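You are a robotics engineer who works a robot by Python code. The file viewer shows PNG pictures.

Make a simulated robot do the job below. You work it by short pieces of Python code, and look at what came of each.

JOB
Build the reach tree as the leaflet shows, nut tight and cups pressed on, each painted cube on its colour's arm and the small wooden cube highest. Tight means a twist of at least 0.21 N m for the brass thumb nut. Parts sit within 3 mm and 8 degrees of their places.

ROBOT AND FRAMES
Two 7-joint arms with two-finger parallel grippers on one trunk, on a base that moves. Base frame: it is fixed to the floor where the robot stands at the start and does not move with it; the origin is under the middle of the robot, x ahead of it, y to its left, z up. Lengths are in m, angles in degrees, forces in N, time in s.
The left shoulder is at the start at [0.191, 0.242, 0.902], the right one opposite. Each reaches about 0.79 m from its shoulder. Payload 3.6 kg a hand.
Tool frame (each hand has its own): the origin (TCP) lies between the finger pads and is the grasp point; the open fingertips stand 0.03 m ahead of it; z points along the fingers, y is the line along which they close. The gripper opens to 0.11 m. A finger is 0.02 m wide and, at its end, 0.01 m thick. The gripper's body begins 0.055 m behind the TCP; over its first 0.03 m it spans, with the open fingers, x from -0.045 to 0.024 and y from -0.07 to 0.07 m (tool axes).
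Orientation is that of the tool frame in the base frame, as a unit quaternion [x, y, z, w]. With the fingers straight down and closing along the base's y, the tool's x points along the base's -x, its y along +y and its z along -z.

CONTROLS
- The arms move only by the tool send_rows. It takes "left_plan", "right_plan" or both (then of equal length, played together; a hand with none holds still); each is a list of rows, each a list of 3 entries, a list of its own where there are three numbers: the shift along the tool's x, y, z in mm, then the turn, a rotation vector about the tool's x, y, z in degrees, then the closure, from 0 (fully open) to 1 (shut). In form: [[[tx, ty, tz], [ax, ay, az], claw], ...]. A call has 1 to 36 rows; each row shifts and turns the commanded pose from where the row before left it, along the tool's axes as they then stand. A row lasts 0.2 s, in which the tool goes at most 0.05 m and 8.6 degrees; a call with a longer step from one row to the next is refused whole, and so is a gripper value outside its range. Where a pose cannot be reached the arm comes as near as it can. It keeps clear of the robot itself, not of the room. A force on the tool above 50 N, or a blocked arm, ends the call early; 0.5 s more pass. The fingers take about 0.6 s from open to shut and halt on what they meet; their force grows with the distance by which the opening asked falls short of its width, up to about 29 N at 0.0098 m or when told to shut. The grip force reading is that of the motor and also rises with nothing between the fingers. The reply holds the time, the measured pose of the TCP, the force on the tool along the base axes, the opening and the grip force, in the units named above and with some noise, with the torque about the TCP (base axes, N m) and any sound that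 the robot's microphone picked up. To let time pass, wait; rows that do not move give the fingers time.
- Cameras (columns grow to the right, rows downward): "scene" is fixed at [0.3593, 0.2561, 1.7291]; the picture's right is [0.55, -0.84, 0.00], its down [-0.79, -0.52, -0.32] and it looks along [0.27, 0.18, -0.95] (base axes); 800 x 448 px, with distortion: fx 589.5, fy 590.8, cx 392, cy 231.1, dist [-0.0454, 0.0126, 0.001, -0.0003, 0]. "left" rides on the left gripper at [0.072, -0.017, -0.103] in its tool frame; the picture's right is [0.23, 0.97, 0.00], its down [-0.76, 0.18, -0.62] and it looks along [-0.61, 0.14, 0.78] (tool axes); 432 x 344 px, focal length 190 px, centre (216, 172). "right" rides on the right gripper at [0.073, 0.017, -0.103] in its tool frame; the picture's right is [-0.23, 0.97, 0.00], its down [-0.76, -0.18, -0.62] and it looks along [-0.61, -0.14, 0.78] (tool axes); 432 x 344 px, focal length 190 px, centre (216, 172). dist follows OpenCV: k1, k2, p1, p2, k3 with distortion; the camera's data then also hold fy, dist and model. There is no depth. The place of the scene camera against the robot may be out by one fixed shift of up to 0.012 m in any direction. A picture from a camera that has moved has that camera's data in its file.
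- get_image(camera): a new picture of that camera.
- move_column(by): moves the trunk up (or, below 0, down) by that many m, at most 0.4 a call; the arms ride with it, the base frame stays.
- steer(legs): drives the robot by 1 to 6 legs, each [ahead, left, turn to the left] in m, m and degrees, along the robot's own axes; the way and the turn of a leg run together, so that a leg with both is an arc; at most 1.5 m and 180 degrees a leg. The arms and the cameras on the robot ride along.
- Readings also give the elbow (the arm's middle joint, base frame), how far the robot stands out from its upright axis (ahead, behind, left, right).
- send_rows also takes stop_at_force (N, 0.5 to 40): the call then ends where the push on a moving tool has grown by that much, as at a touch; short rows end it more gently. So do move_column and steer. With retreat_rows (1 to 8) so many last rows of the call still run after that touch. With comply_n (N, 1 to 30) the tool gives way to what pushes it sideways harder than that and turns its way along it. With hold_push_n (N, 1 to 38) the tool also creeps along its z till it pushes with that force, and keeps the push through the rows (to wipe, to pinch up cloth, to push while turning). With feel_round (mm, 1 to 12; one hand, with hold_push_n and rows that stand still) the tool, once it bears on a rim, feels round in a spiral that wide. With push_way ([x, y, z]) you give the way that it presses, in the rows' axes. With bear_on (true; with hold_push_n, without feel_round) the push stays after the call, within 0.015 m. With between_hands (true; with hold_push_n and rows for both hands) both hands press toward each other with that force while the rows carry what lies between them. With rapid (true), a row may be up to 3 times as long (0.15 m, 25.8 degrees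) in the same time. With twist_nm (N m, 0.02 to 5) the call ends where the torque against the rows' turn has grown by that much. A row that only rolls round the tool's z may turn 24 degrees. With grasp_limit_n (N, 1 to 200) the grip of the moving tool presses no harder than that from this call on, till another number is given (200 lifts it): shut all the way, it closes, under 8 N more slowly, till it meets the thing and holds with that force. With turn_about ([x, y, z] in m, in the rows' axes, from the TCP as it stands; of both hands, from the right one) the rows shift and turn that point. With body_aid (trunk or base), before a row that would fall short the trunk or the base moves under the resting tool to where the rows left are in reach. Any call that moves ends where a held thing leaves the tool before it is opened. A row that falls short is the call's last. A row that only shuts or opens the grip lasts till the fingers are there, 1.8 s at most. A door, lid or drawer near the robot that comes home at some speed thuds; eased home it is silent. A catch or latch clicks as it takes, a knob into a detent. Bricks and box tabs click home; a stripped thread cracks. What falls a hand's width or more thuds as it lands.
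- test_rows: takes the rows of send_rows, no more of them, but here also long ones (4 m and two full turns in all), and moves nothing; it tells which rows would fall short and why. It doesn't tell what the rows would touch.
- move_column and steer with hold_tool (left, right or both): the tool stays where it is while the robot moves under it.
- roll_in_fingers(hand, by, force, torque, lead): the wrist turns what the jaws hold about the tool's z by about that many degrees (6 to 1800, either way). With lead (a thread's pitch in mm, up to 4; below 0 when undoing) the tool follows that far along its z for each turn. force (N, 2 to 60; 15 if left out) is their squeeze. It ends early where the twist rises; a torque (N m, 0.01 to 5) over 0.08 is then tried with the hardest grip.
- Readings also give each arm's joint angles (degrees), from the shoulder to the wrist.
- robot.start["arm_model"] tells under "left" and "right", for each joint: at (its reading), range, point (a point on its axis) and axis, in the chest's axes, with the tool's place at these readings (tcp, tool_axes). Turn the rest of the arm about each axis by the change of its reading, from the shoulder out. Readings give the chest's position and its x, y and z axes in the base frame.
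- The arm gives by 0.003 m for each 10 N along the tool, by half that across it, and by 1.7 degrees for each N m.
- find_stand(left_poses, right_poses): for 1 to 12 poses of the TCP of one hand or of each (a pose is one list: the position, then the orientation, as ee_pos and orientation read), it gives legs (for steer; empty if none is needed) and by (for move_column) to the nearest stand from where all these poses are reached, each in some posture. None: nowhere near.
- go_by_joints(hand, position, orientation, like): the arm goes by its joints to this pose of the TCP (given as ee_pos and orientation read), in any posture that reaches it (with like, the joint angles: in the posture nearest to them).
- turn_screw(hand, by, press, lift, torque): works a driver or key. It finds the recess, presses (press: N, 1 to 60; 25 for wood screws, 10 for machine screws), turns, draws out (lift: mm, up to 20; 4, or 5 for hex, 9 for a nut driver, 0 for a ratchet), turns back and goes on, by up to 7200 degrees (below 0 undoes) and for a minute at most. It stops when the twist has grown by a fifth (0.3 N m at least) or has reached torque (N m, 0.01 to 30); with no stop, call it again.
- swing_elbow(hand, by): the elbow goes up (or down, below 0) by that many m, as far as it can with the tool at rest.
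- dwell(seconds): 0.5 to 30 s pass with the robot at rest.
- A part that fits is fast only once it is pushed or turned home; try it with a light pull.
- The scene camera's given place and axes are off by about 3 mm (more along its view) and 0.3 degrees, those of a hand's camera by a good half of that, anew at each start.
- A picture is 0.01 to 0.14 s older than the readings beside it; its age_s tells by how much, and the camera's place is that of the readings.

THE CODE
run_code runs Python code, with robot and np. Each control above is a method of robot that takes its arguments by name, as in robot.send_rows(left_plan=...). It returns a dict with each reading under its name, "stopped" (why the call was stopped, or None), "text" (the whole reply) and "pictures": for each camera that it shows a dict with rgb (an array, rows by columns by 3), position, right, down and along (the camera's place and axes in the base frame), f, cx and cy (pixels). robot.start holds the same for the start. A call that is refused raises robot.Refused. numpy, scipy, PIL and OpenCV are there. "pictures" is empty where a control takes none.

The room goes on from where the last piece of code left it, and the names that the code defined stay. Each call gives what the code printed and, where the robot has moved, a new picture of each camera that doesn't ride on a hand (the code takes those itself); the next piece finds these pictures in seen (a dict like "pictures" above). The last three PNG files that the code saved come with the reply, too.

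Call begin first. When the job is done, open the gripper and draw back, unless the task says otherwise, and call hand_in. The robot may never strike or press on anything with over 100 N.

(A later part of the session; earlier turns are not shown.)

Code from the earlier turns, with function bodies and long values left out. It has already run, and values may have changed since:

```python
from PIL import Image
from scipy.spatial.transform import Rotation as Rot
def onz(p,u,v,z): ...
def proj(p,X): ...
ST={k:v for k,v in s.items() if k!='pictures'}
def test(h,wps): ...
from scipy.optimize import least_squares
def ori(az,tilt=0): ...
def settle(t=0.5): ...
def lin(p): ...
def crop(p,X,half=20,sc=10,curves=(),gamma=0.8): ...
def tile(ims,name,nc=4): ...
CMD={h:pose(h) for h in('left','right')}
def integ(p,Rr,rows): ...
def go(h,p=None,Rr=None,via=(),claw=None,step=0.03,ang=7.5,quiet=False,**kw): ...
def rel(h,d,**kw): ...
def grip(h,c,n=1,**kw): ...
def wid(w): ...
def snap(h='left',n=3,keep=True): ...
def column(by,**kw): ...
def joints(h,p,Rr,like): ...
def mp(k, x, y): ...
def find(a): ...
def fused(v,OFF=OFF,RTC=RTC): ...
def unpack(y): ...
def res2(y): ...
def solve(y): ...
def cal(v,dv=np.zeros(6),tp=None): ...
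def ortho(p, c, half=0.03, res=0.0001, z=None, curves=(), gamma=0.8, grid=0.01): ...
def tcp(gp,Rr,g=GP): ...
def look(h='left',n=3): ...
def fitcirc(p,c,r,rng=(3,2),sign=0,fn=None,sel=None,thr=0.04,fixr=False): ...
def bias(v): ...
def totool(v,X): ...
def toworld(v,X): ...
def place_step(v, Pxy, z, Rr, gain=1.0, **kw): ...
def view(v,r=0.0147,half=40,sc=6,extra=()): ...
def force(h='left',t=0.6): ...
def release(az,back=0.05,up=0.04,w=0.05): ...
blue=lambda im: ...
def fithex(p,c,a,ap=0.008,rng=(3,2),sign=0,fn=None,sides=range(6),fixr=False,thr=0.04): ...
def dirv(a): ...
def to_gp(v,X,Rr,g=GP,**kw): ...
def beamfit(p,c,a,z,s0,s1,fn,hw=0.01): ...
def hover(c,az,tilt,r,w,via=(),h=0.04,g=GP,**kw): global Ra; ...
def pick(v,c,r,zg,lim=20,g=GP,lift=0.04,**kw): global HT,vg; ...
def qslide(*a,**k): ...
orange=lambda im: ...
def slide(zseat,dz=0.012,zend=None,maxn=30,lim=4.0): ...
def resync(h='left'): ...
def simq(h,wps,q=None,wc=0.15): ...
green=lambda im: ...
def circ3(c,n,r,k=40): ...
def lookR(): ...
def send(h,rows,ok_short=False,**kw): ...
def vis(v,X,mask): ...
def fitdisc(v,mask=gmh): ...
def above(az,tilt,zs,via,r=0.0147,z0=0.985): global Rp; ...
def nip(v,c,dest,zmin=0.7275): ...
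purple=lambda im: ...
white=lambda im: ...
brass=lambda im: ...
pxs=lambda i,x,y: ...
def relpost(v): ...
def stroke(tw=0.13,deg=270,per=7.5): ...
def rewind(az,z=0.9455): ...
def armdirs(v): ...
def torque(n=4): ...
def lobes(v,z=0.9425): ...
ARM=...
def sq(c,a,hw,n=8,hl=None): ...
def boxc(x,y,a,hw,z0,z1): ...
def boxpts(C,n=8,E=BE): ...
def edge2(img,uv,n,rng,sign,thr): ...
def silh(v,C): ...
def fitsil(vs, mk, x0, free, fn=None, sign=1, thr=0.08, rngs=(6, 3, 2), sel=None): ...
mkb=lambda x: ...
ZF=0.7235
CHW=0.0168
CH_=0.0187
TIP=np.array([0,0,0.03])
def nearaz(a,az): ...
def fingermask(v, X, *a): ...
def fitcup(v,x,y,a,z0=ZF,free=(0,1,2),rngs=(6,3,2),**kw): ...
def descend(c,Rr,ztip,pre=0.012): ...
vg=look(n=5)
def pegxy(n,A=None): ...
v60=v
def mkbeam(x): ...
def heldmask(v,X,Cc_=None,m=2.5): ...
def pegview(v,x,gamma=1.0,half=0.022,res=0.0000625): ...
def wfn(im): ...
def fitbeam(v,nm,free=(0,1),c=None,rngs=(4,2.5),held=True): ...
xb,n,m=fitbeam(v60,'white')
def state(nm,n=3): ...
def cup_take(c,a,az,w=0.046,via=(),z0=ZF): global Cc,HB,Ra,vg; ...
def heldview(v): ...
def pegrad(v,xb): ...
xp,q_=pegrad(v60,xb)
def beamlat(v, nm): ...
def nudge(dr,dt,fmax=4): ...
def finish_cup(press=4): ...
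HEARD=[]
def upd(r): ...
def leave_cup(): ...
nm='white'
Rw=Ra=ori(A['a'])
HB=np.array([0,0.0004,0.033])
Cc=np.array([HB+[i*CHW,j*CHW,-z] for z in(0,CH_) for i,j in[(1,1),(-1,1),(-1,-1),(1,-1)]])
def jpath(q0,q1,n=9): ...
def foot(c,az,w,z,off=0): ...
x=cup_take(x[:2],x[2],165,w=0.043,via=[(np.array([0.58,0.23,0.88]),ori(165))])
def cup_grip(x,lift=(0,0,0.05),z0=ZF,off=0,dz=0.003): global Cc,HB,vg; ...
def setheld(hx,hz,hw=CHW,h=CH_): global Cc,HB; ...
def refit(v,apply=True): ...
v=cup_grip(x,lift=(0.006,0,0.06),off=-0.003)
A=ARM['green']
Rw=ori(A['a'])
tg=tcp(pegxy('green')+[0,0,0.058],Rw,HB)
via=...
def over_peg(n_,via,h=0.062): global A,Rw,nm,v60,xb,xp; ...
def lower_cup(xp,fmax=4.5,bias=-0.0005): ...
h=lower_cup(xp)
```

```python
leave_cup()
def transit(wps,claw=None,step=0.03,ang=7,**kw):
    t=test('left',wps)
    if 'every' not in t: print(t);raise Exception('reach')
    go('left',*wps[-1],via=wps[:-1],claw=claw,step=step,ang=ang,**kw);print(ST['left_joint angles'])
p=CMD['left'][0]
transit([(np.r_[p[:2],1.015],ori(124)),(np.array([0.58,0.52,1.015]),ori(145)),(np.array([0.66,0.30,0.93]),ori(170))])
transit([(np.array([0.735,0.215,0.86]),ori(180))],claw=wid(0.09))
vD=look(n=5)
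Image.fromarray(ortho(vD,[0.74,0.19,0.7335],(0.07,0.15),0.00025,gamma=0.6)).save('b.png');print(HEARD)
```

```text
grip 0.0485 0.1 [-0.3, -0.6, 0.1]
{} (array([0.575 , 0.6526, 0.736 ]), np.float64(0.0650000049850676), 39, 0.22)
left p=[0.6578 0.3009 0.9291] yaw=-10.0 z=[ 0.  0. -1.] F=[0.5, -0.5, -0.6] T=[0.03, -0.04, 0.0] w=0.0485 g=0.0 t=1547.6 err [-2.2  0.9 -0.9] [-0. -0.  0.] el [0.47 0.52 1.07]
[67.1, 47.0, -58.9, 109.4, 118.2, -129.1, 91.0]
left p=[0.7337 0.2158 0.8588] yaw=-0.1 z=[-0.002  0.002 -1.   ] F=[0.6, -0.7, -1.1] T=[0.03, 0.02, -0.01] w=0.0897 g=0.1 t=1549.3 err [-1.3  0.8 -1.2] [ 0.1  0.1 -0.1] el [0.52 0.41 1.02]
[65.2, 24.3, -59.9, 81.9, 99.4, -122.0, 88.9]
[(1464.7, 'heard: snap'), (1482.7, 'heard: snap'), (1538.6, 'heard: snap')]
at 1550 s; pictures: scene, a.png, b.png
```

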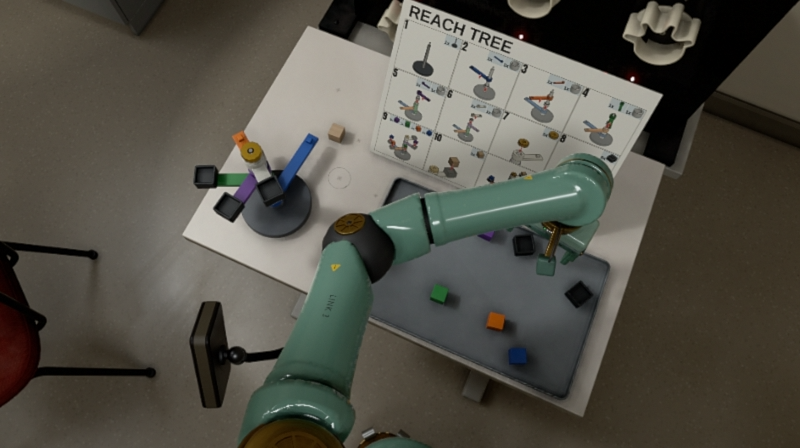

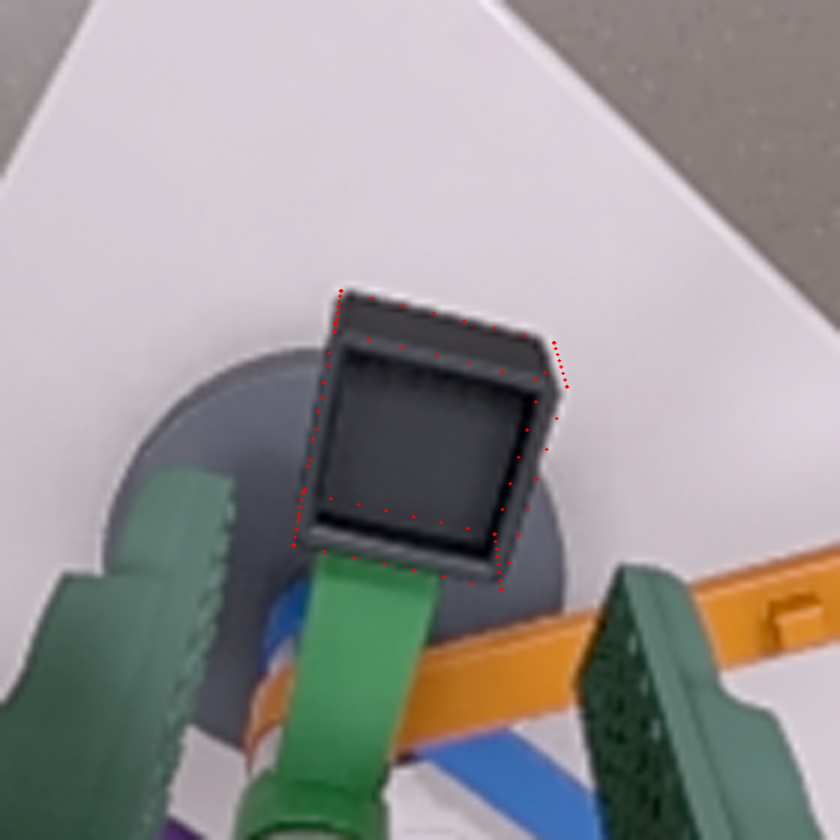

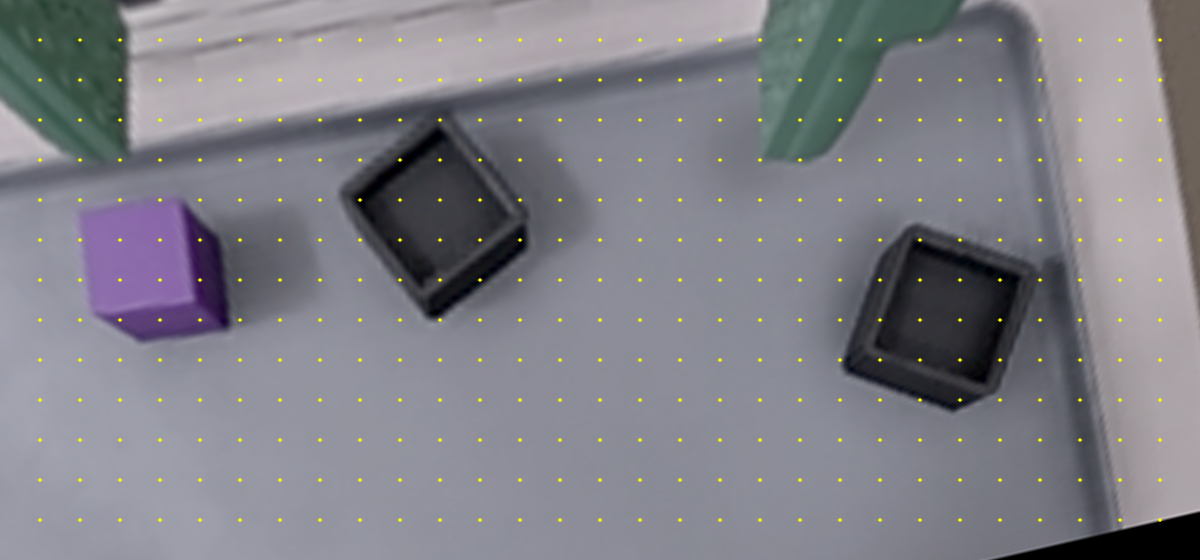

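```python
x4,n,m=fitcup(vD,0.745,0.231,39,rngs=(6,3,2));print(x4,n,m)
x5,n,m=fitcup(vD,0.731,0.105,-20,rngs=(6,3,2));print(x5,n,m)
Image.fromarray(ortho(vD,[0.745,0.17,0.7335],(0.055,0.12),0.00017,gamma=0.6,curves=[(foot(x4,nearaz(x4[2],219),0.043,0.7335,0.004),(255,0,0)),(foot(x5,nearaz(x5[2],250),0.043,0.7335,-0.003),(255,0,0))])).save('a.png')
sc=seen['scene']
print(onz(sc,662,94,0.99),onz(sc,406,2,0.99),onz(sc,580,236,0.7203),onz(sc,371,150,0.7203))
for x_,az in((x4,219),(x5,250),(x5,70)):
    R_=ori(nearaz(x_[2],az));w=[(np.array([x_[0],x_[1],0.80]),R_),(np.array([x_[0],x_[1],0.755]),R_)]
    print(az,test('left',w));simq('left',w)
```

```text
[ 0.7553  0.2307 38.1813  0.0168  0.7235  0.7422] 44 0.09
[  0.7298   0.1057 -19.3938   0.0168   0.7235   0.7422] 58 0.08
[0.9589 0.1802 0.99  ] [0.8889 0.5785 0.99  ] [0.8226 0.1535 0.7203] [0.7569 0.565  0.7203]
219 every row is in reach
[  64.   22.  -64.   69.   91. -107.  112.] 0.0 el [0.52 0.4  1.02] wr [0.76 0.23 0.99]
[ 62.  20. -67.  62.  86. -98. 105.] 0.0 el [0.52 0.38 1.  ] wr [0.76 0.23 0.94]
250 every row is in reach
[  67.    8.  -72.   65.   90. -106.  157.] 0.0 el [0.54 0.32 1.02] wr [0.73 0.11 0.99]
[ 65.   6. -74.  58.  85. -98. 150.] 0.0 el [0.53 0.31 1.  ] wr [0.73 0.11 0.94]
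70 every row is in reach
[  65.    7.  -67.   65.   88. -109.  -23.] 0.0 el [0.53 0.32 1.01] wr [0.73 0.11 0.99]
[ 64.   6. -72.  58.  84. -99. -30.] 0.0 el [0.53 0.31 1.  ] wr [0.73 0.11 0.94]
at 1550 s; pictures: scene, a.png
```

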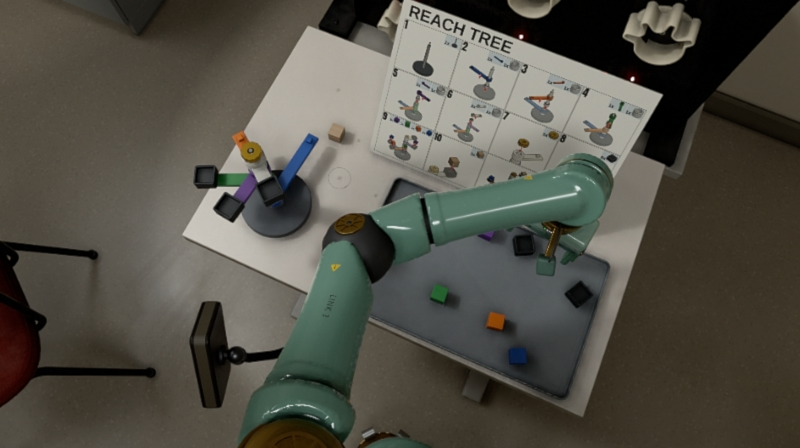

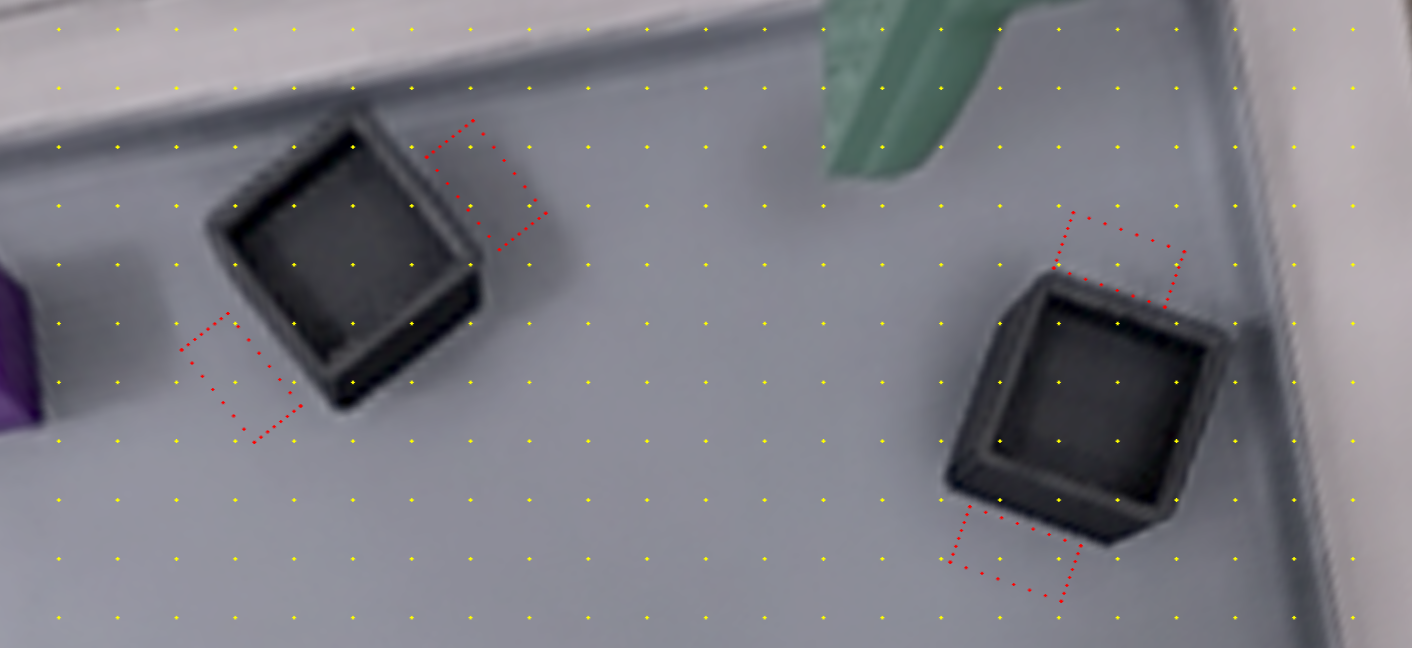

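```python
x=cup_take(x4[:2],x4[2],219,w=0.043)
v=cup_grip(x,lift=(-0.006,0,0.06),off=0.003)
Image.fromarray(heldview(v)).save('a.png')
A=ARM['orange'];Rw=ori(A['a']);tg=tcp(pegxy('orange')+[0,0,0.058],Rw,HB);print(tg)
via=[(np.array([0.68,0.30,0.94]),ori(180)),(np.array([0.63,0.52,1.025]),ori(120)),(np.array([0.625,0.70,1.02]),ori(70)),(np.r_[tg[:2],0.99],Rw)]
print(test('left',via+[(tg,Rw),(tg-[0,0,0.06],Rw)]));simq('left',via+[(tg,Rw),(tg-[0,0,0.06],Rw)])
```

```text
left p=[0.7552 0.2301 0.7887] yaw=37.8 z=[-0.001  0.002 -1.   ] F=[-0.3, -0.4, 0.7] T=[0.03, -0.01, 0.0] w=0.0433 g=0.0 t=1551.7 err [-0.1 -0.6 -0.8] [ 0.1  0.  -0.4] el [0.52 0.39 1.  ]
[ 0.7562  0.2302 38.0326  0.0168  0.7235  0.7422] 51 0.16 [61.2, 20.5, -59.5, 67.8, 86.7, -108.3, 110.6]
pre [0.7531 0.2281 0.739 ]
at [0.7525 0.2279 0.7258] [-0.4 -0.1 -0.5]
[ 0.7558  0.2304 37.7551  0.0168  0.7235  0.7422] 54 0.17
grip 0.0336 20.9 [-0.1, 0.1, -1.2]
HB [-0.0041  0.0004  0.032 ]
refit [-0.1986] 41 0.16
[0.6251 0.752  0.889 ]
every row is in reach
[  74.   46.  -64.  104.  119. -125.   97.] 0.0 el [0.48 0.51 1.08] wr [0.68 0.3  1.13]
[  73.   76.  -52.  101.  134. -130.   10.] 0.0 el [0.36 0.6  1.15] wr [0.63 0.52 1.21]
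[  72.   76.  -45.   65.  124. -130.  -78.] 0.0 el [0.36 0.6  1.15] wr [0.63 0.7  1.21]
[  75.   70.  -46.   46.  112. -124. -101.] 0.0 el [0.39 0.59 1.14] wr [0.63 0.75 1.18]
[  63.   67.  -46.   41.  106. -104. -113.] 0.0 el [0.39 0.58 1.11] wr [0.63 0.75 1.08]
[  60.   60.  -45.   29.  100.  -95. -123.] 0.0 el [0.42 0.56 1.08] wr [0.63 0.75 1.02]
at 1563 s; pictures: scene, b.png, a.png
```

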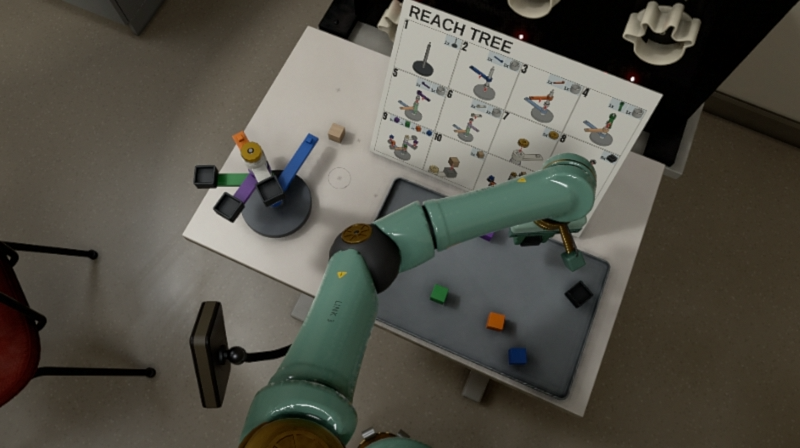

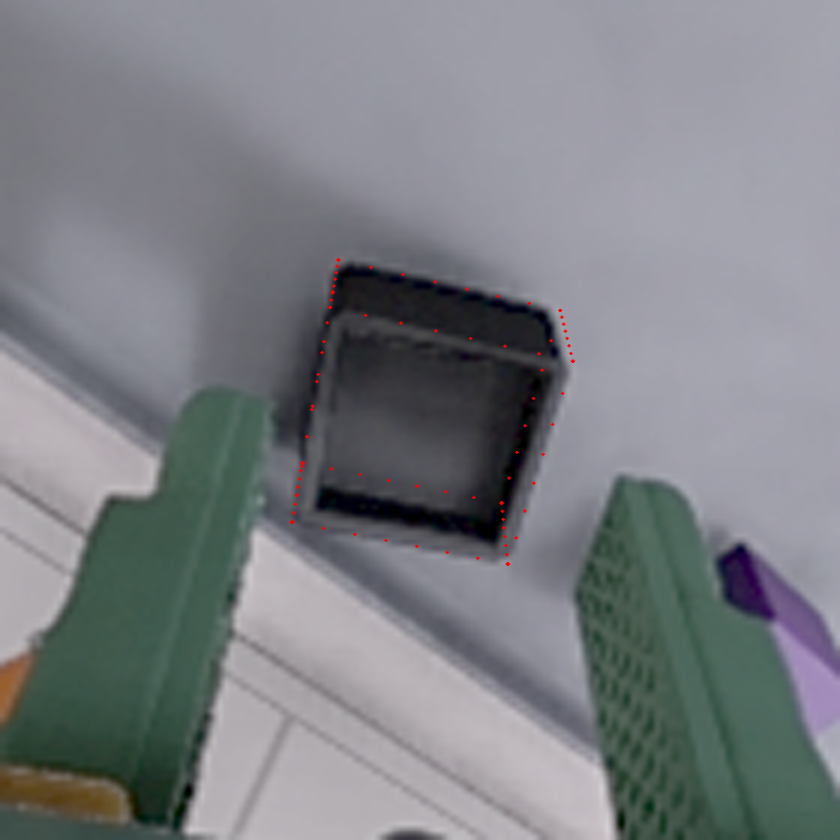

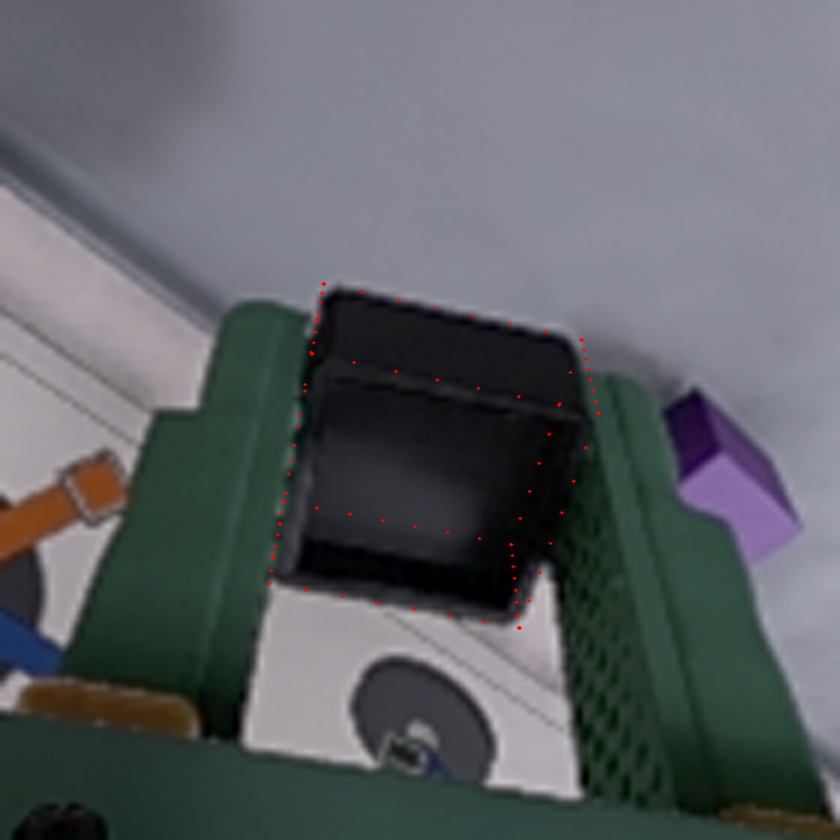

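```python
over_peg('orange',via);print(ST['left_elbow'],ST['chest position'])
```

```text
left p=[0.6235 0.7519 0.8916] yaw=-115.6 z=[ 0.001 -0.002 -1.   ] F=[-0.2, 0.4, -0.1] T=[-0.01, 0.0, -0.02] w=0.0332 g=20.2 t=1574.3 err [-1.6 -0.1 -1.4] [-0.1 -0.1 -0.3] el [0.4  0.57 1.08]
[0.6221 0.7481 0.8602] [52.9, 59.4, -12.8, 41.0, 88.3, -116.1, -111.9]
refit [2.1983] 40 0.2
[ 0.623   0.7455 64.7     0.799   0.0108  0.014   0.008 ] 28 0.18 [-0.618  -2.4823] (array([ 0.6229,  0.7455, 64.5273,  0.799 ,  0.0105,  0.014 ,  0.008 ]), 28, 0.04)
[ 0.6237  0.7469 64.7     0.799   0.0108  0.014   0.008 ] 0.063 [ 0.0681 -1.0308]
[0.3991, 0.5693, 1.0786] [0.2465, 0.0615, 1.18]
at 1575 s; pictures: scene, a.png
```

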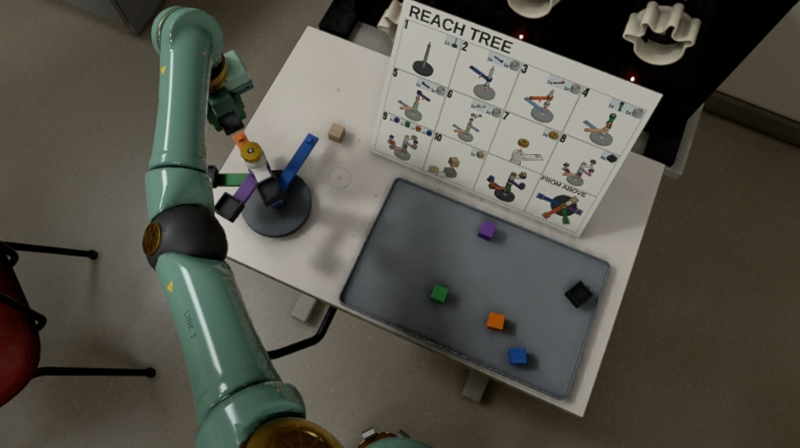

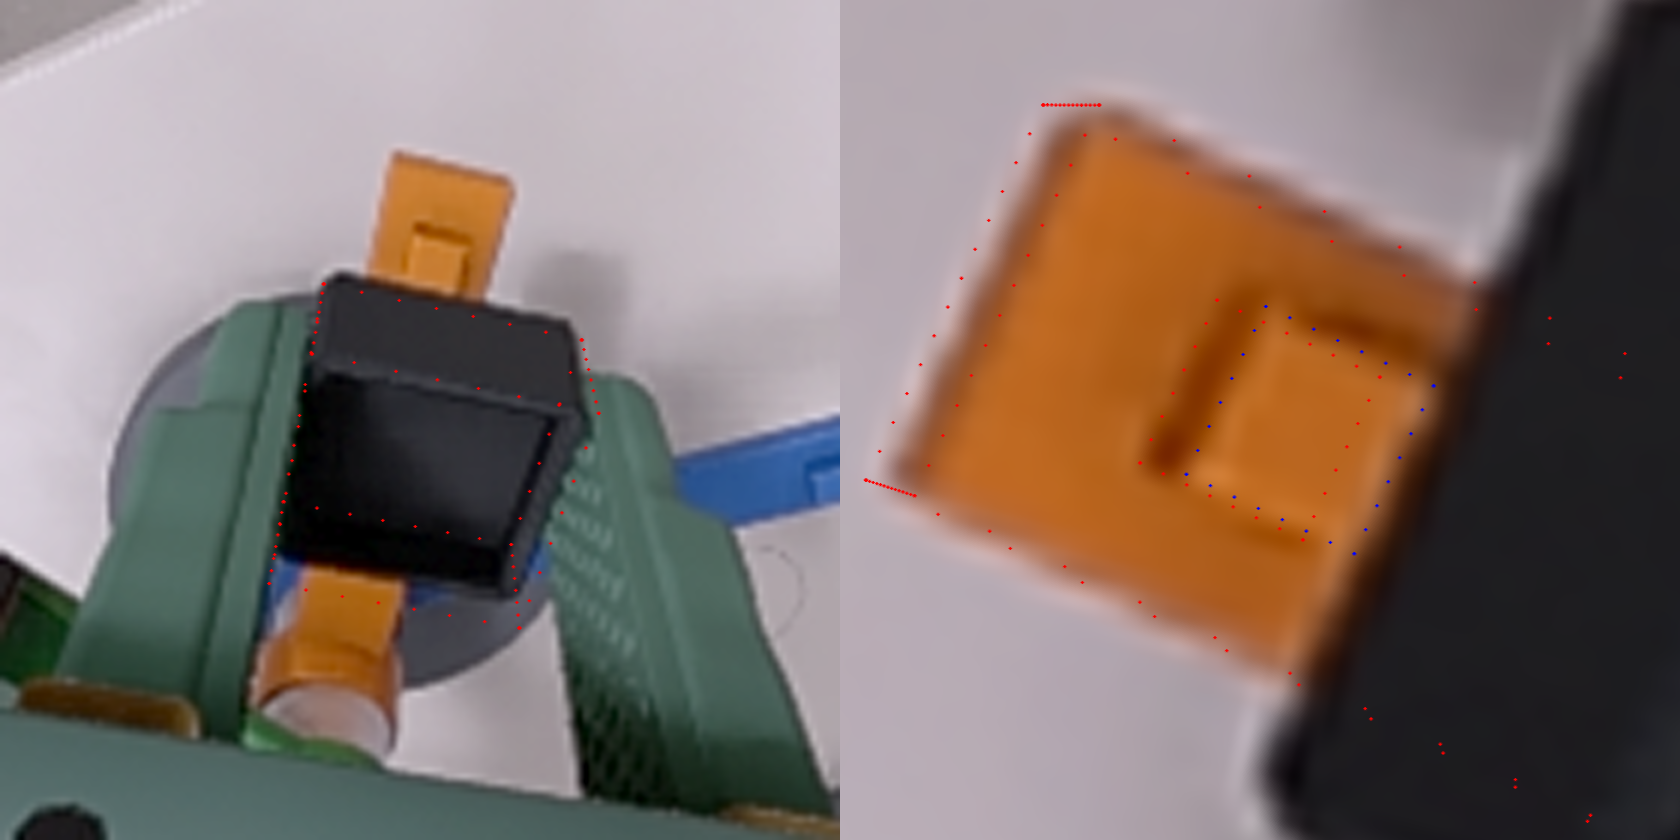

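```python
def fit_held(v):
    c=Cc.mean(0)
    def mk(x): return toworld(v,Rot.from_rotvec([0,np.radians(x[2]),0]).apply(Cc-c)+c+[x[0],0,x[1]])
    x=np.array([0.002,0.001,0.]);img=lin(v)
    out=[]
    for a0 in(-10,0,10):
        x=np.array([0.002,0.001,a0*1.])
        for g in(5,3,2):
            C=mk(x);D=[]
            for (i,j,sg) in[(0,3,1),(5,6,1)]:
                s=np.linspace(0.2,0.8,12)[:,None];uv=proj(v,C[i]+s*(C[j]-C[i]));t=uv[-1]-uv[0];n=np.array([t[1],-t[0]])/np.linalg.norm(t)
                if n@(uv[0]-proj(v,C.mean(0))[0])<0:n=-n
                E,ok=edge2(img,uv,np.tile(n,(12,1)),g,sg,0.04);D.append((i,j,s[ok],n,E[ok]))
            f=lambda x:np.concatenate([(proj(v,mk(x)[i]+s*(mk(x)[j]-mk(x)[i]))-E)@n for i,j,s,n,E in D]+[[(x[2]-a0)*10]])
            x=least_squares(f,x,x_scale=[1e-3,1e-3,1]).x
        print(x*[1000,1000,1]);out.append(crop(v,toworld(v,HB),42,7,[(boxpts(mk(x)),(255,0,0))],gamma=0.55)[0])
    return out
o=fit_held(v60)
settle(2);v=look(n=5);o2=fit_held(v);print(ST['left_gripper_width'])
tile(o+o2,'a.png',3)
```

```text
[  0.3986   5.614  -10.    ]
[-0.7781  6.7854  0.    ]
[ 0.4048  3.963  10.    ]
[  0.3023   5.829  -10.    ]
[-0.8102  6.8592  0.    ]
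[ 0.3588  4.0544 10.    ]
0.0332
at 1577 s; pictures: scene, a.png
```

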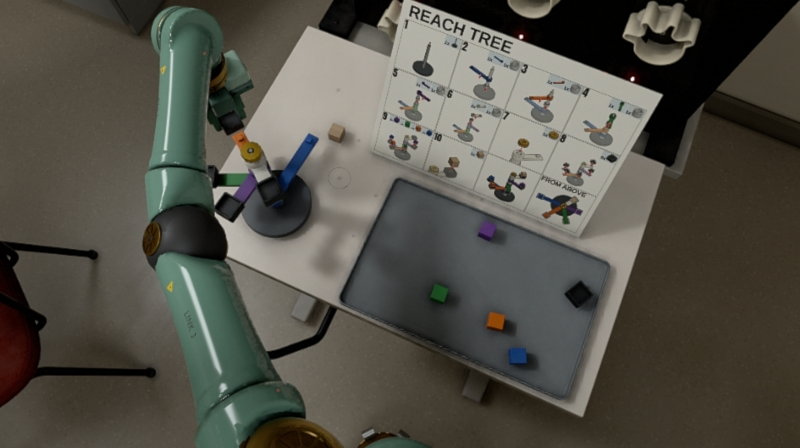

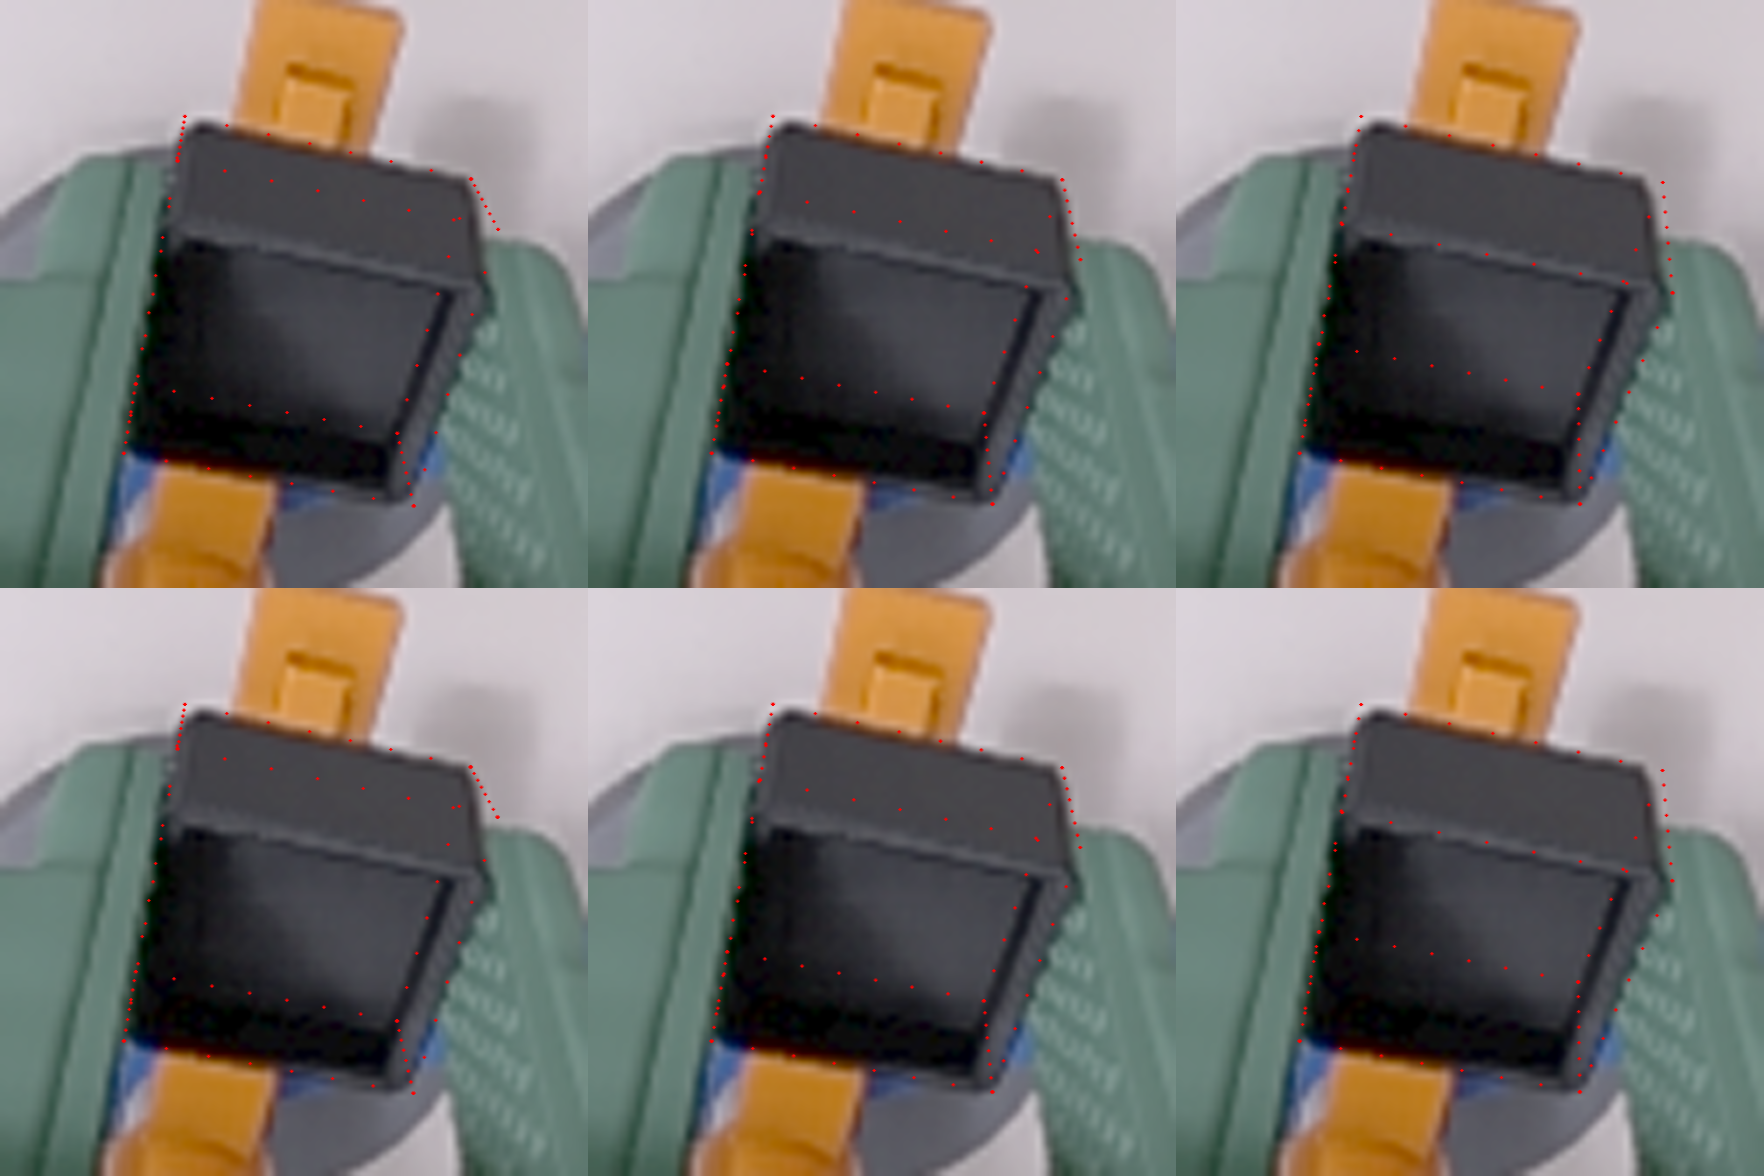

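```python
z=CMD['left'][0][2]
R_=ori(64.7)
wps=[(np.array([0.675,0.705,z]),R_),(np.array([0.70,0.63,z]),ori(75)),(np.array([0.675,0.53,z]),ori(90))]
print(test('left',wps+[(np.array([0.67,0.52,0.76]),ori(90))]))
go('left',*wps[-1],via=wps[:-1],step=0.018,ang=4)
v=look(n=3);o=fit_held(v);print(ST['left_gripper_width'])
tile(o,'a.png',3)
```

```text
every row is in reach
left p=[0.6744 0.5294 0.8929] yaw=-90.1 z=[-0.003  0.003 -1.   ] F=[0.1, 0.4, -0.5] T=[0.01, 0.0, 0.03] w=0.0332 g=21.0 t=1581.4 err [-0.6 -0.6 -0.1] [ 0.2  0.2 -0.1] el [0.39 0.56 1.04]
[  2.3921   2.0982 -10.    ]
[ 1.3015  3.113  -0.    ]
[ 2.5591  0.1949 10.    ]
0.0332
at 1582 s; pictures: scene, a.png
```

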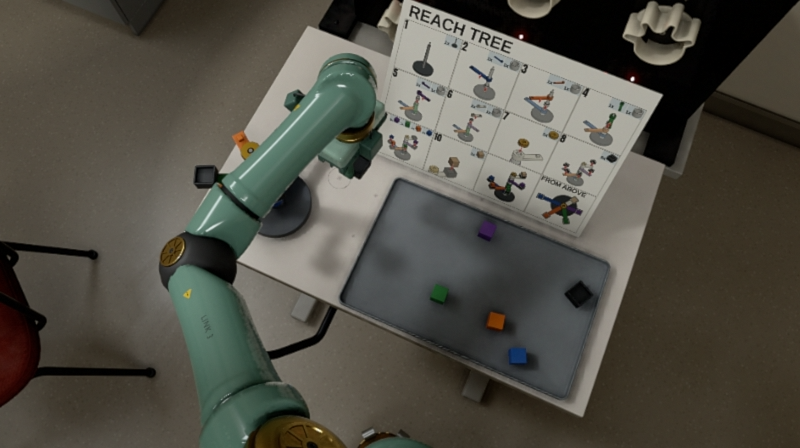

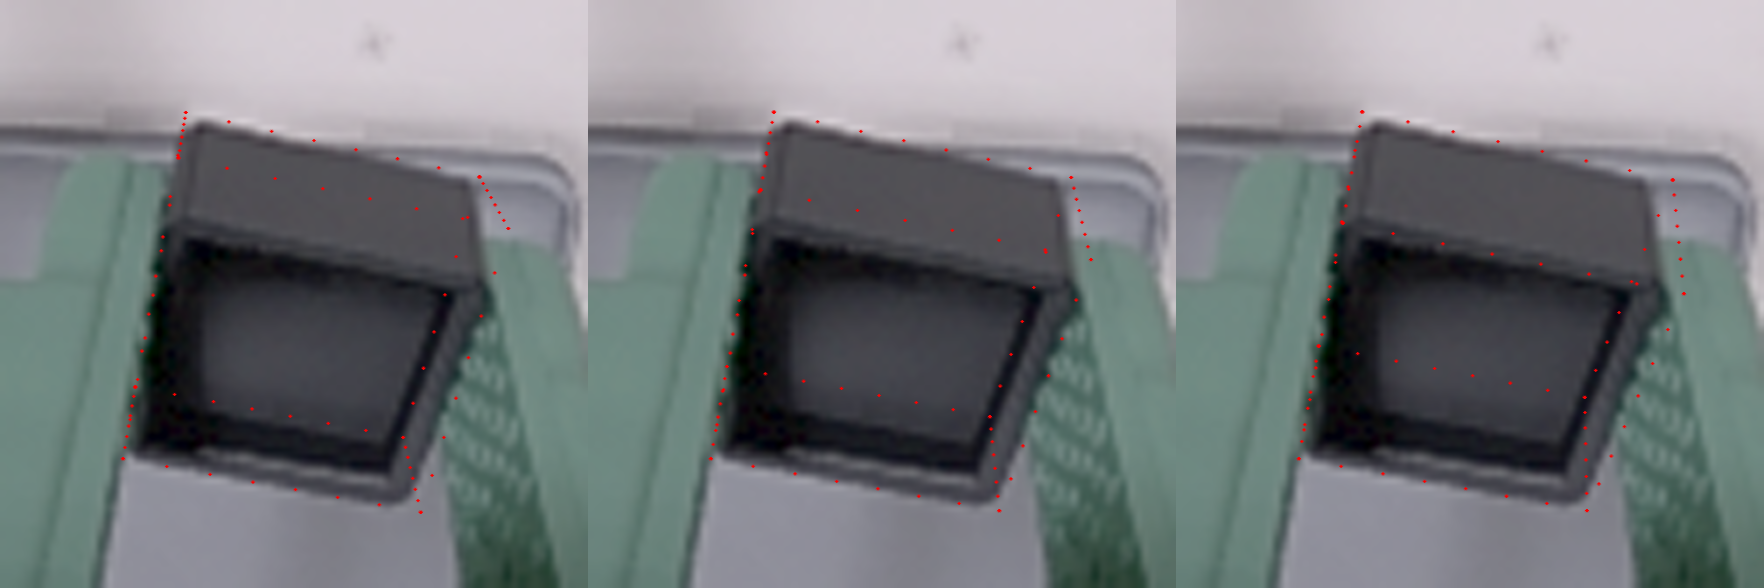

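```python
R_=ori(110)
wps=[(np.array([0.675,0.36,0.89]),R_),(np.array([0.675,0.35,0.775]),R_)]
simq('left',wps)
transit(wps,step=0.018,ang=4)
r=rel('left',[0,0,-0.02],step=0.001,stop_at_force=2,quiet=True);v=look();print(toworld(v,TIP),force())
a=heldview(v)
grip('left',1,grasp_limit_n=3)
r=rel('left',[0,0,-0.003],step=0.0005,stop_at_force=2,quiet=True);v=look();print(toworld(v,TIP),force())
b=heldview(v)
grip('left',wid(0.046));v=look(n=4)
x,n,m=fitcup(v,*toworld(v,HB)[:2],110,rngs=(6,3,2));print(x,n,m)
tile([a,b,crop(v,toworld(v,HB),70,6,[(boxpts(mkb(x)),(255,0,0))],gamma=0.7)[0]],'a.png',3)
```

```text
[  57.   50.  -50.  103.  110. -125.   15.] 0.0 el [0.44 0.53 1.04] wr [0.67 0.36 1.08]
[  47.   44.  -53.   92.   89. -106.    1.] 0.0 el [0.43 0.5  0.99] wr [0.67 0.35 0.96]
left p=[0.6737 0.3492 0.7744] yaw=-70.2 z=[ 0.001 -0.006 -1.   ] F=[0.2, -0.4, 0.1] T=[0.01, 0.03, 0.04] w=0.0332 g=20.8 t=1586.1 err [-1.3 -0.8 -0.6] [-0.3 -0.1 -0.2] el [0.42 0.48 0.96]
[39.2, 38.5, -39.1, 92.5, 86.2, -115.8, -0.1]
  >> stopped in row 15 (left hand): the force on the tool changed by as much as was asked;  []
[0.6729 0.3496 0.7317] [-0.8  0.   0.2]
grip 0.034 4.3 [0.1, 0.9, -0.3]
  >> stopped in row 2 (left hand): the force on the tool changed by as much as was asked;  []
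[0.6732 0.3492 0.7314] [ 0.  -0.8  0.6]
grip 0.0459 0.1 [-0.6, -0.2, -0.7]
[  0.6756   0.345  110.3566   0.0168   0.7235   0.7422] 64 0.22
at 1595 s; pictures: scene
```

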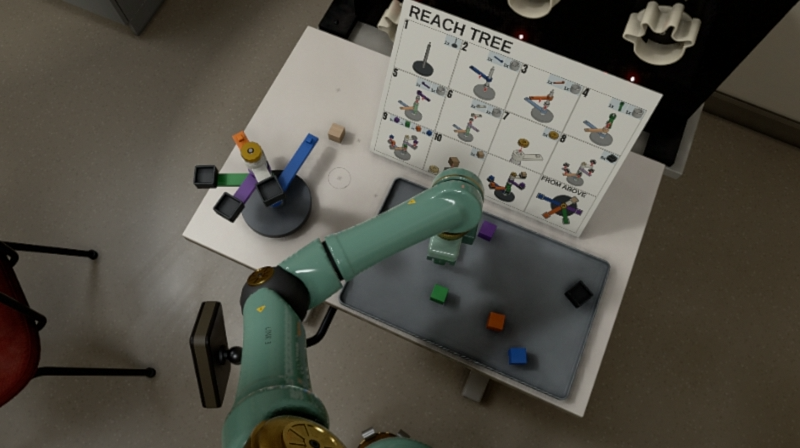

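```python
Ra=ori(nearaz(x[2],110))
v=look();to_gp(v,[x[0],x[1],0.740],Ra,TIP,step=0.004,stop_at_force=3)
v=look(n=4);x,n,m=fitcup(v,*x[:3],rngs=(4,2));print(x,n,m);Ra=ori(nearaz(x[2],110))
v=cup_grip(x,lift=(0,0,0.06),dz=0.002)
a=heldview(v)
transit([(np.array([0.66,0.40,0.95]),ori(100))],step=0.018,ang=4)
v=look(n=4);refit(v,False);tile([a,heldview(v)],'a.png',2)
```

```text
[  0.6757   0.3456 109.8295   0.0168   0.7235   0.7422] 73 0.25
pre [0.675  0.3449 0.739 ]
at [0.6742 0.3458 0.7252] [ 0.3 -0.8  0. ]
[  0.6747   0.3452 109.6895   0.0168   0.7235   0.7422] 71 0.26
grip 0.0331 20.6 [0.1, 0.2, 0.7]
HB [-0.0008  0.0004  0.0321]
refit [0.0081] 42 0.25
left p=[0.6583 0.3964 0.951 ] yaw=-80.0 z=[ 0.005  0.003 -1.   ] F=[0.1, 0.6, -1.0] T=[0.01, 0.02, -0.02] w=0.0331 g=20.6 t=1609.0 err [-1.7 -3.6  1. ] [ 0.2 -0.3 -0. ] el [0.43 0.55 1.06]
[58.3, 56.3, -42.1, 107.4, 123.7, -136.6, 10.7]
refit [-0.0224] 42 0.26
at 1610 s; pictures: scene, a.png
```

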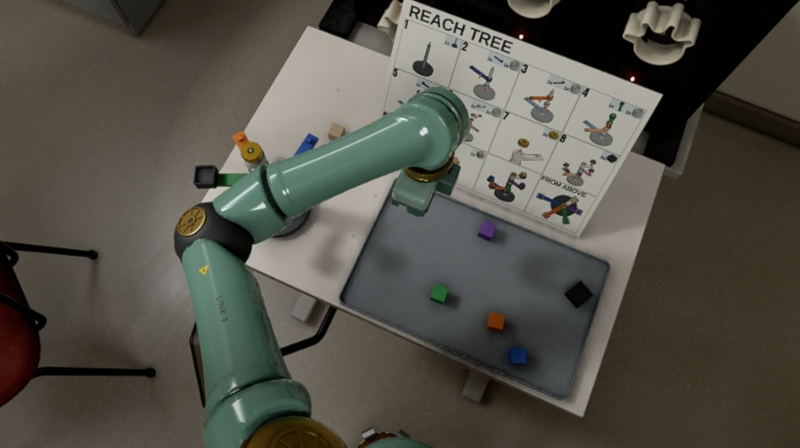

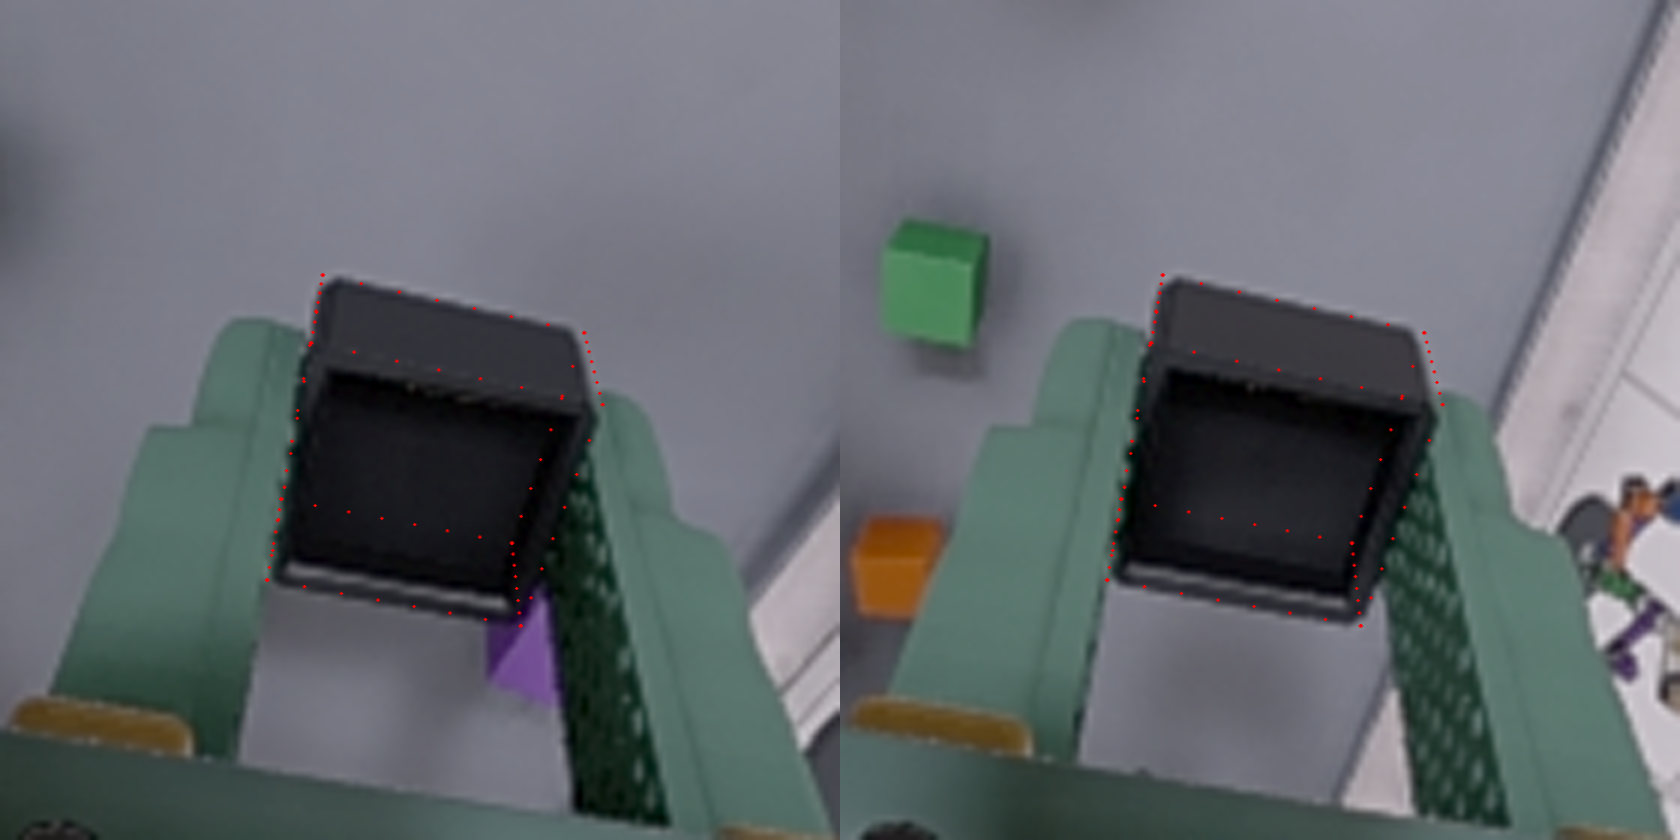

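```python
A=ARM['orange'];Rw=ori(A['a']);tg=tcp(pegxy('orange')+[0,0,0.062],Rw,HB)
via=[(np.array([0.66,0.52,1.015]),ori(90)),(np.array([0.645,0.70,1.01]),ori(68)),(np.r_[tg[:2],0.97],Rw)]
over_peg('orange',via);print(ST['left_elbow'],ST['chest position'])
```

```text
left p=[0.6224 0.7485 0.8936] yaw=-115.6 z=[-0.002 -0.001 -1.   ] F=[-0.2, -0.6, 0.1] T=[0.04, 0.01, 0.01] w=0.0331 g=19.8 t=1616.4 err [-1.2 -0.3  0.5] [-0.1  0.1 -0.3] el [0.39 0.57 1.07]
[0.6222 0.748  0.8619] [50.3, 61.2, -12.8, 45.7, 92.3, -118.2, -108.2]
refit [-0.0607] 41 0.21
[ 0.6232  0.7466 64.7     0.799   0.0108  0.014   0.008 ] 27 0.2 [-0.3628 -1.3835] (array([ 0.6232,  0.7466, 64.4652,  0.799 ,  0.0105,  0.014 ,  0.008 ]), 27, 0.02)
[ 0.6239  0.748  64.7     0.799   0.0108  0.014   0.008 ] 0.057 [0.3002 0.019 ]
[0.3927, 0.5717, 1.0741] [0.2494, 0.0624, 1.1741]
at 1617 s; pictures: scene, a.png
```

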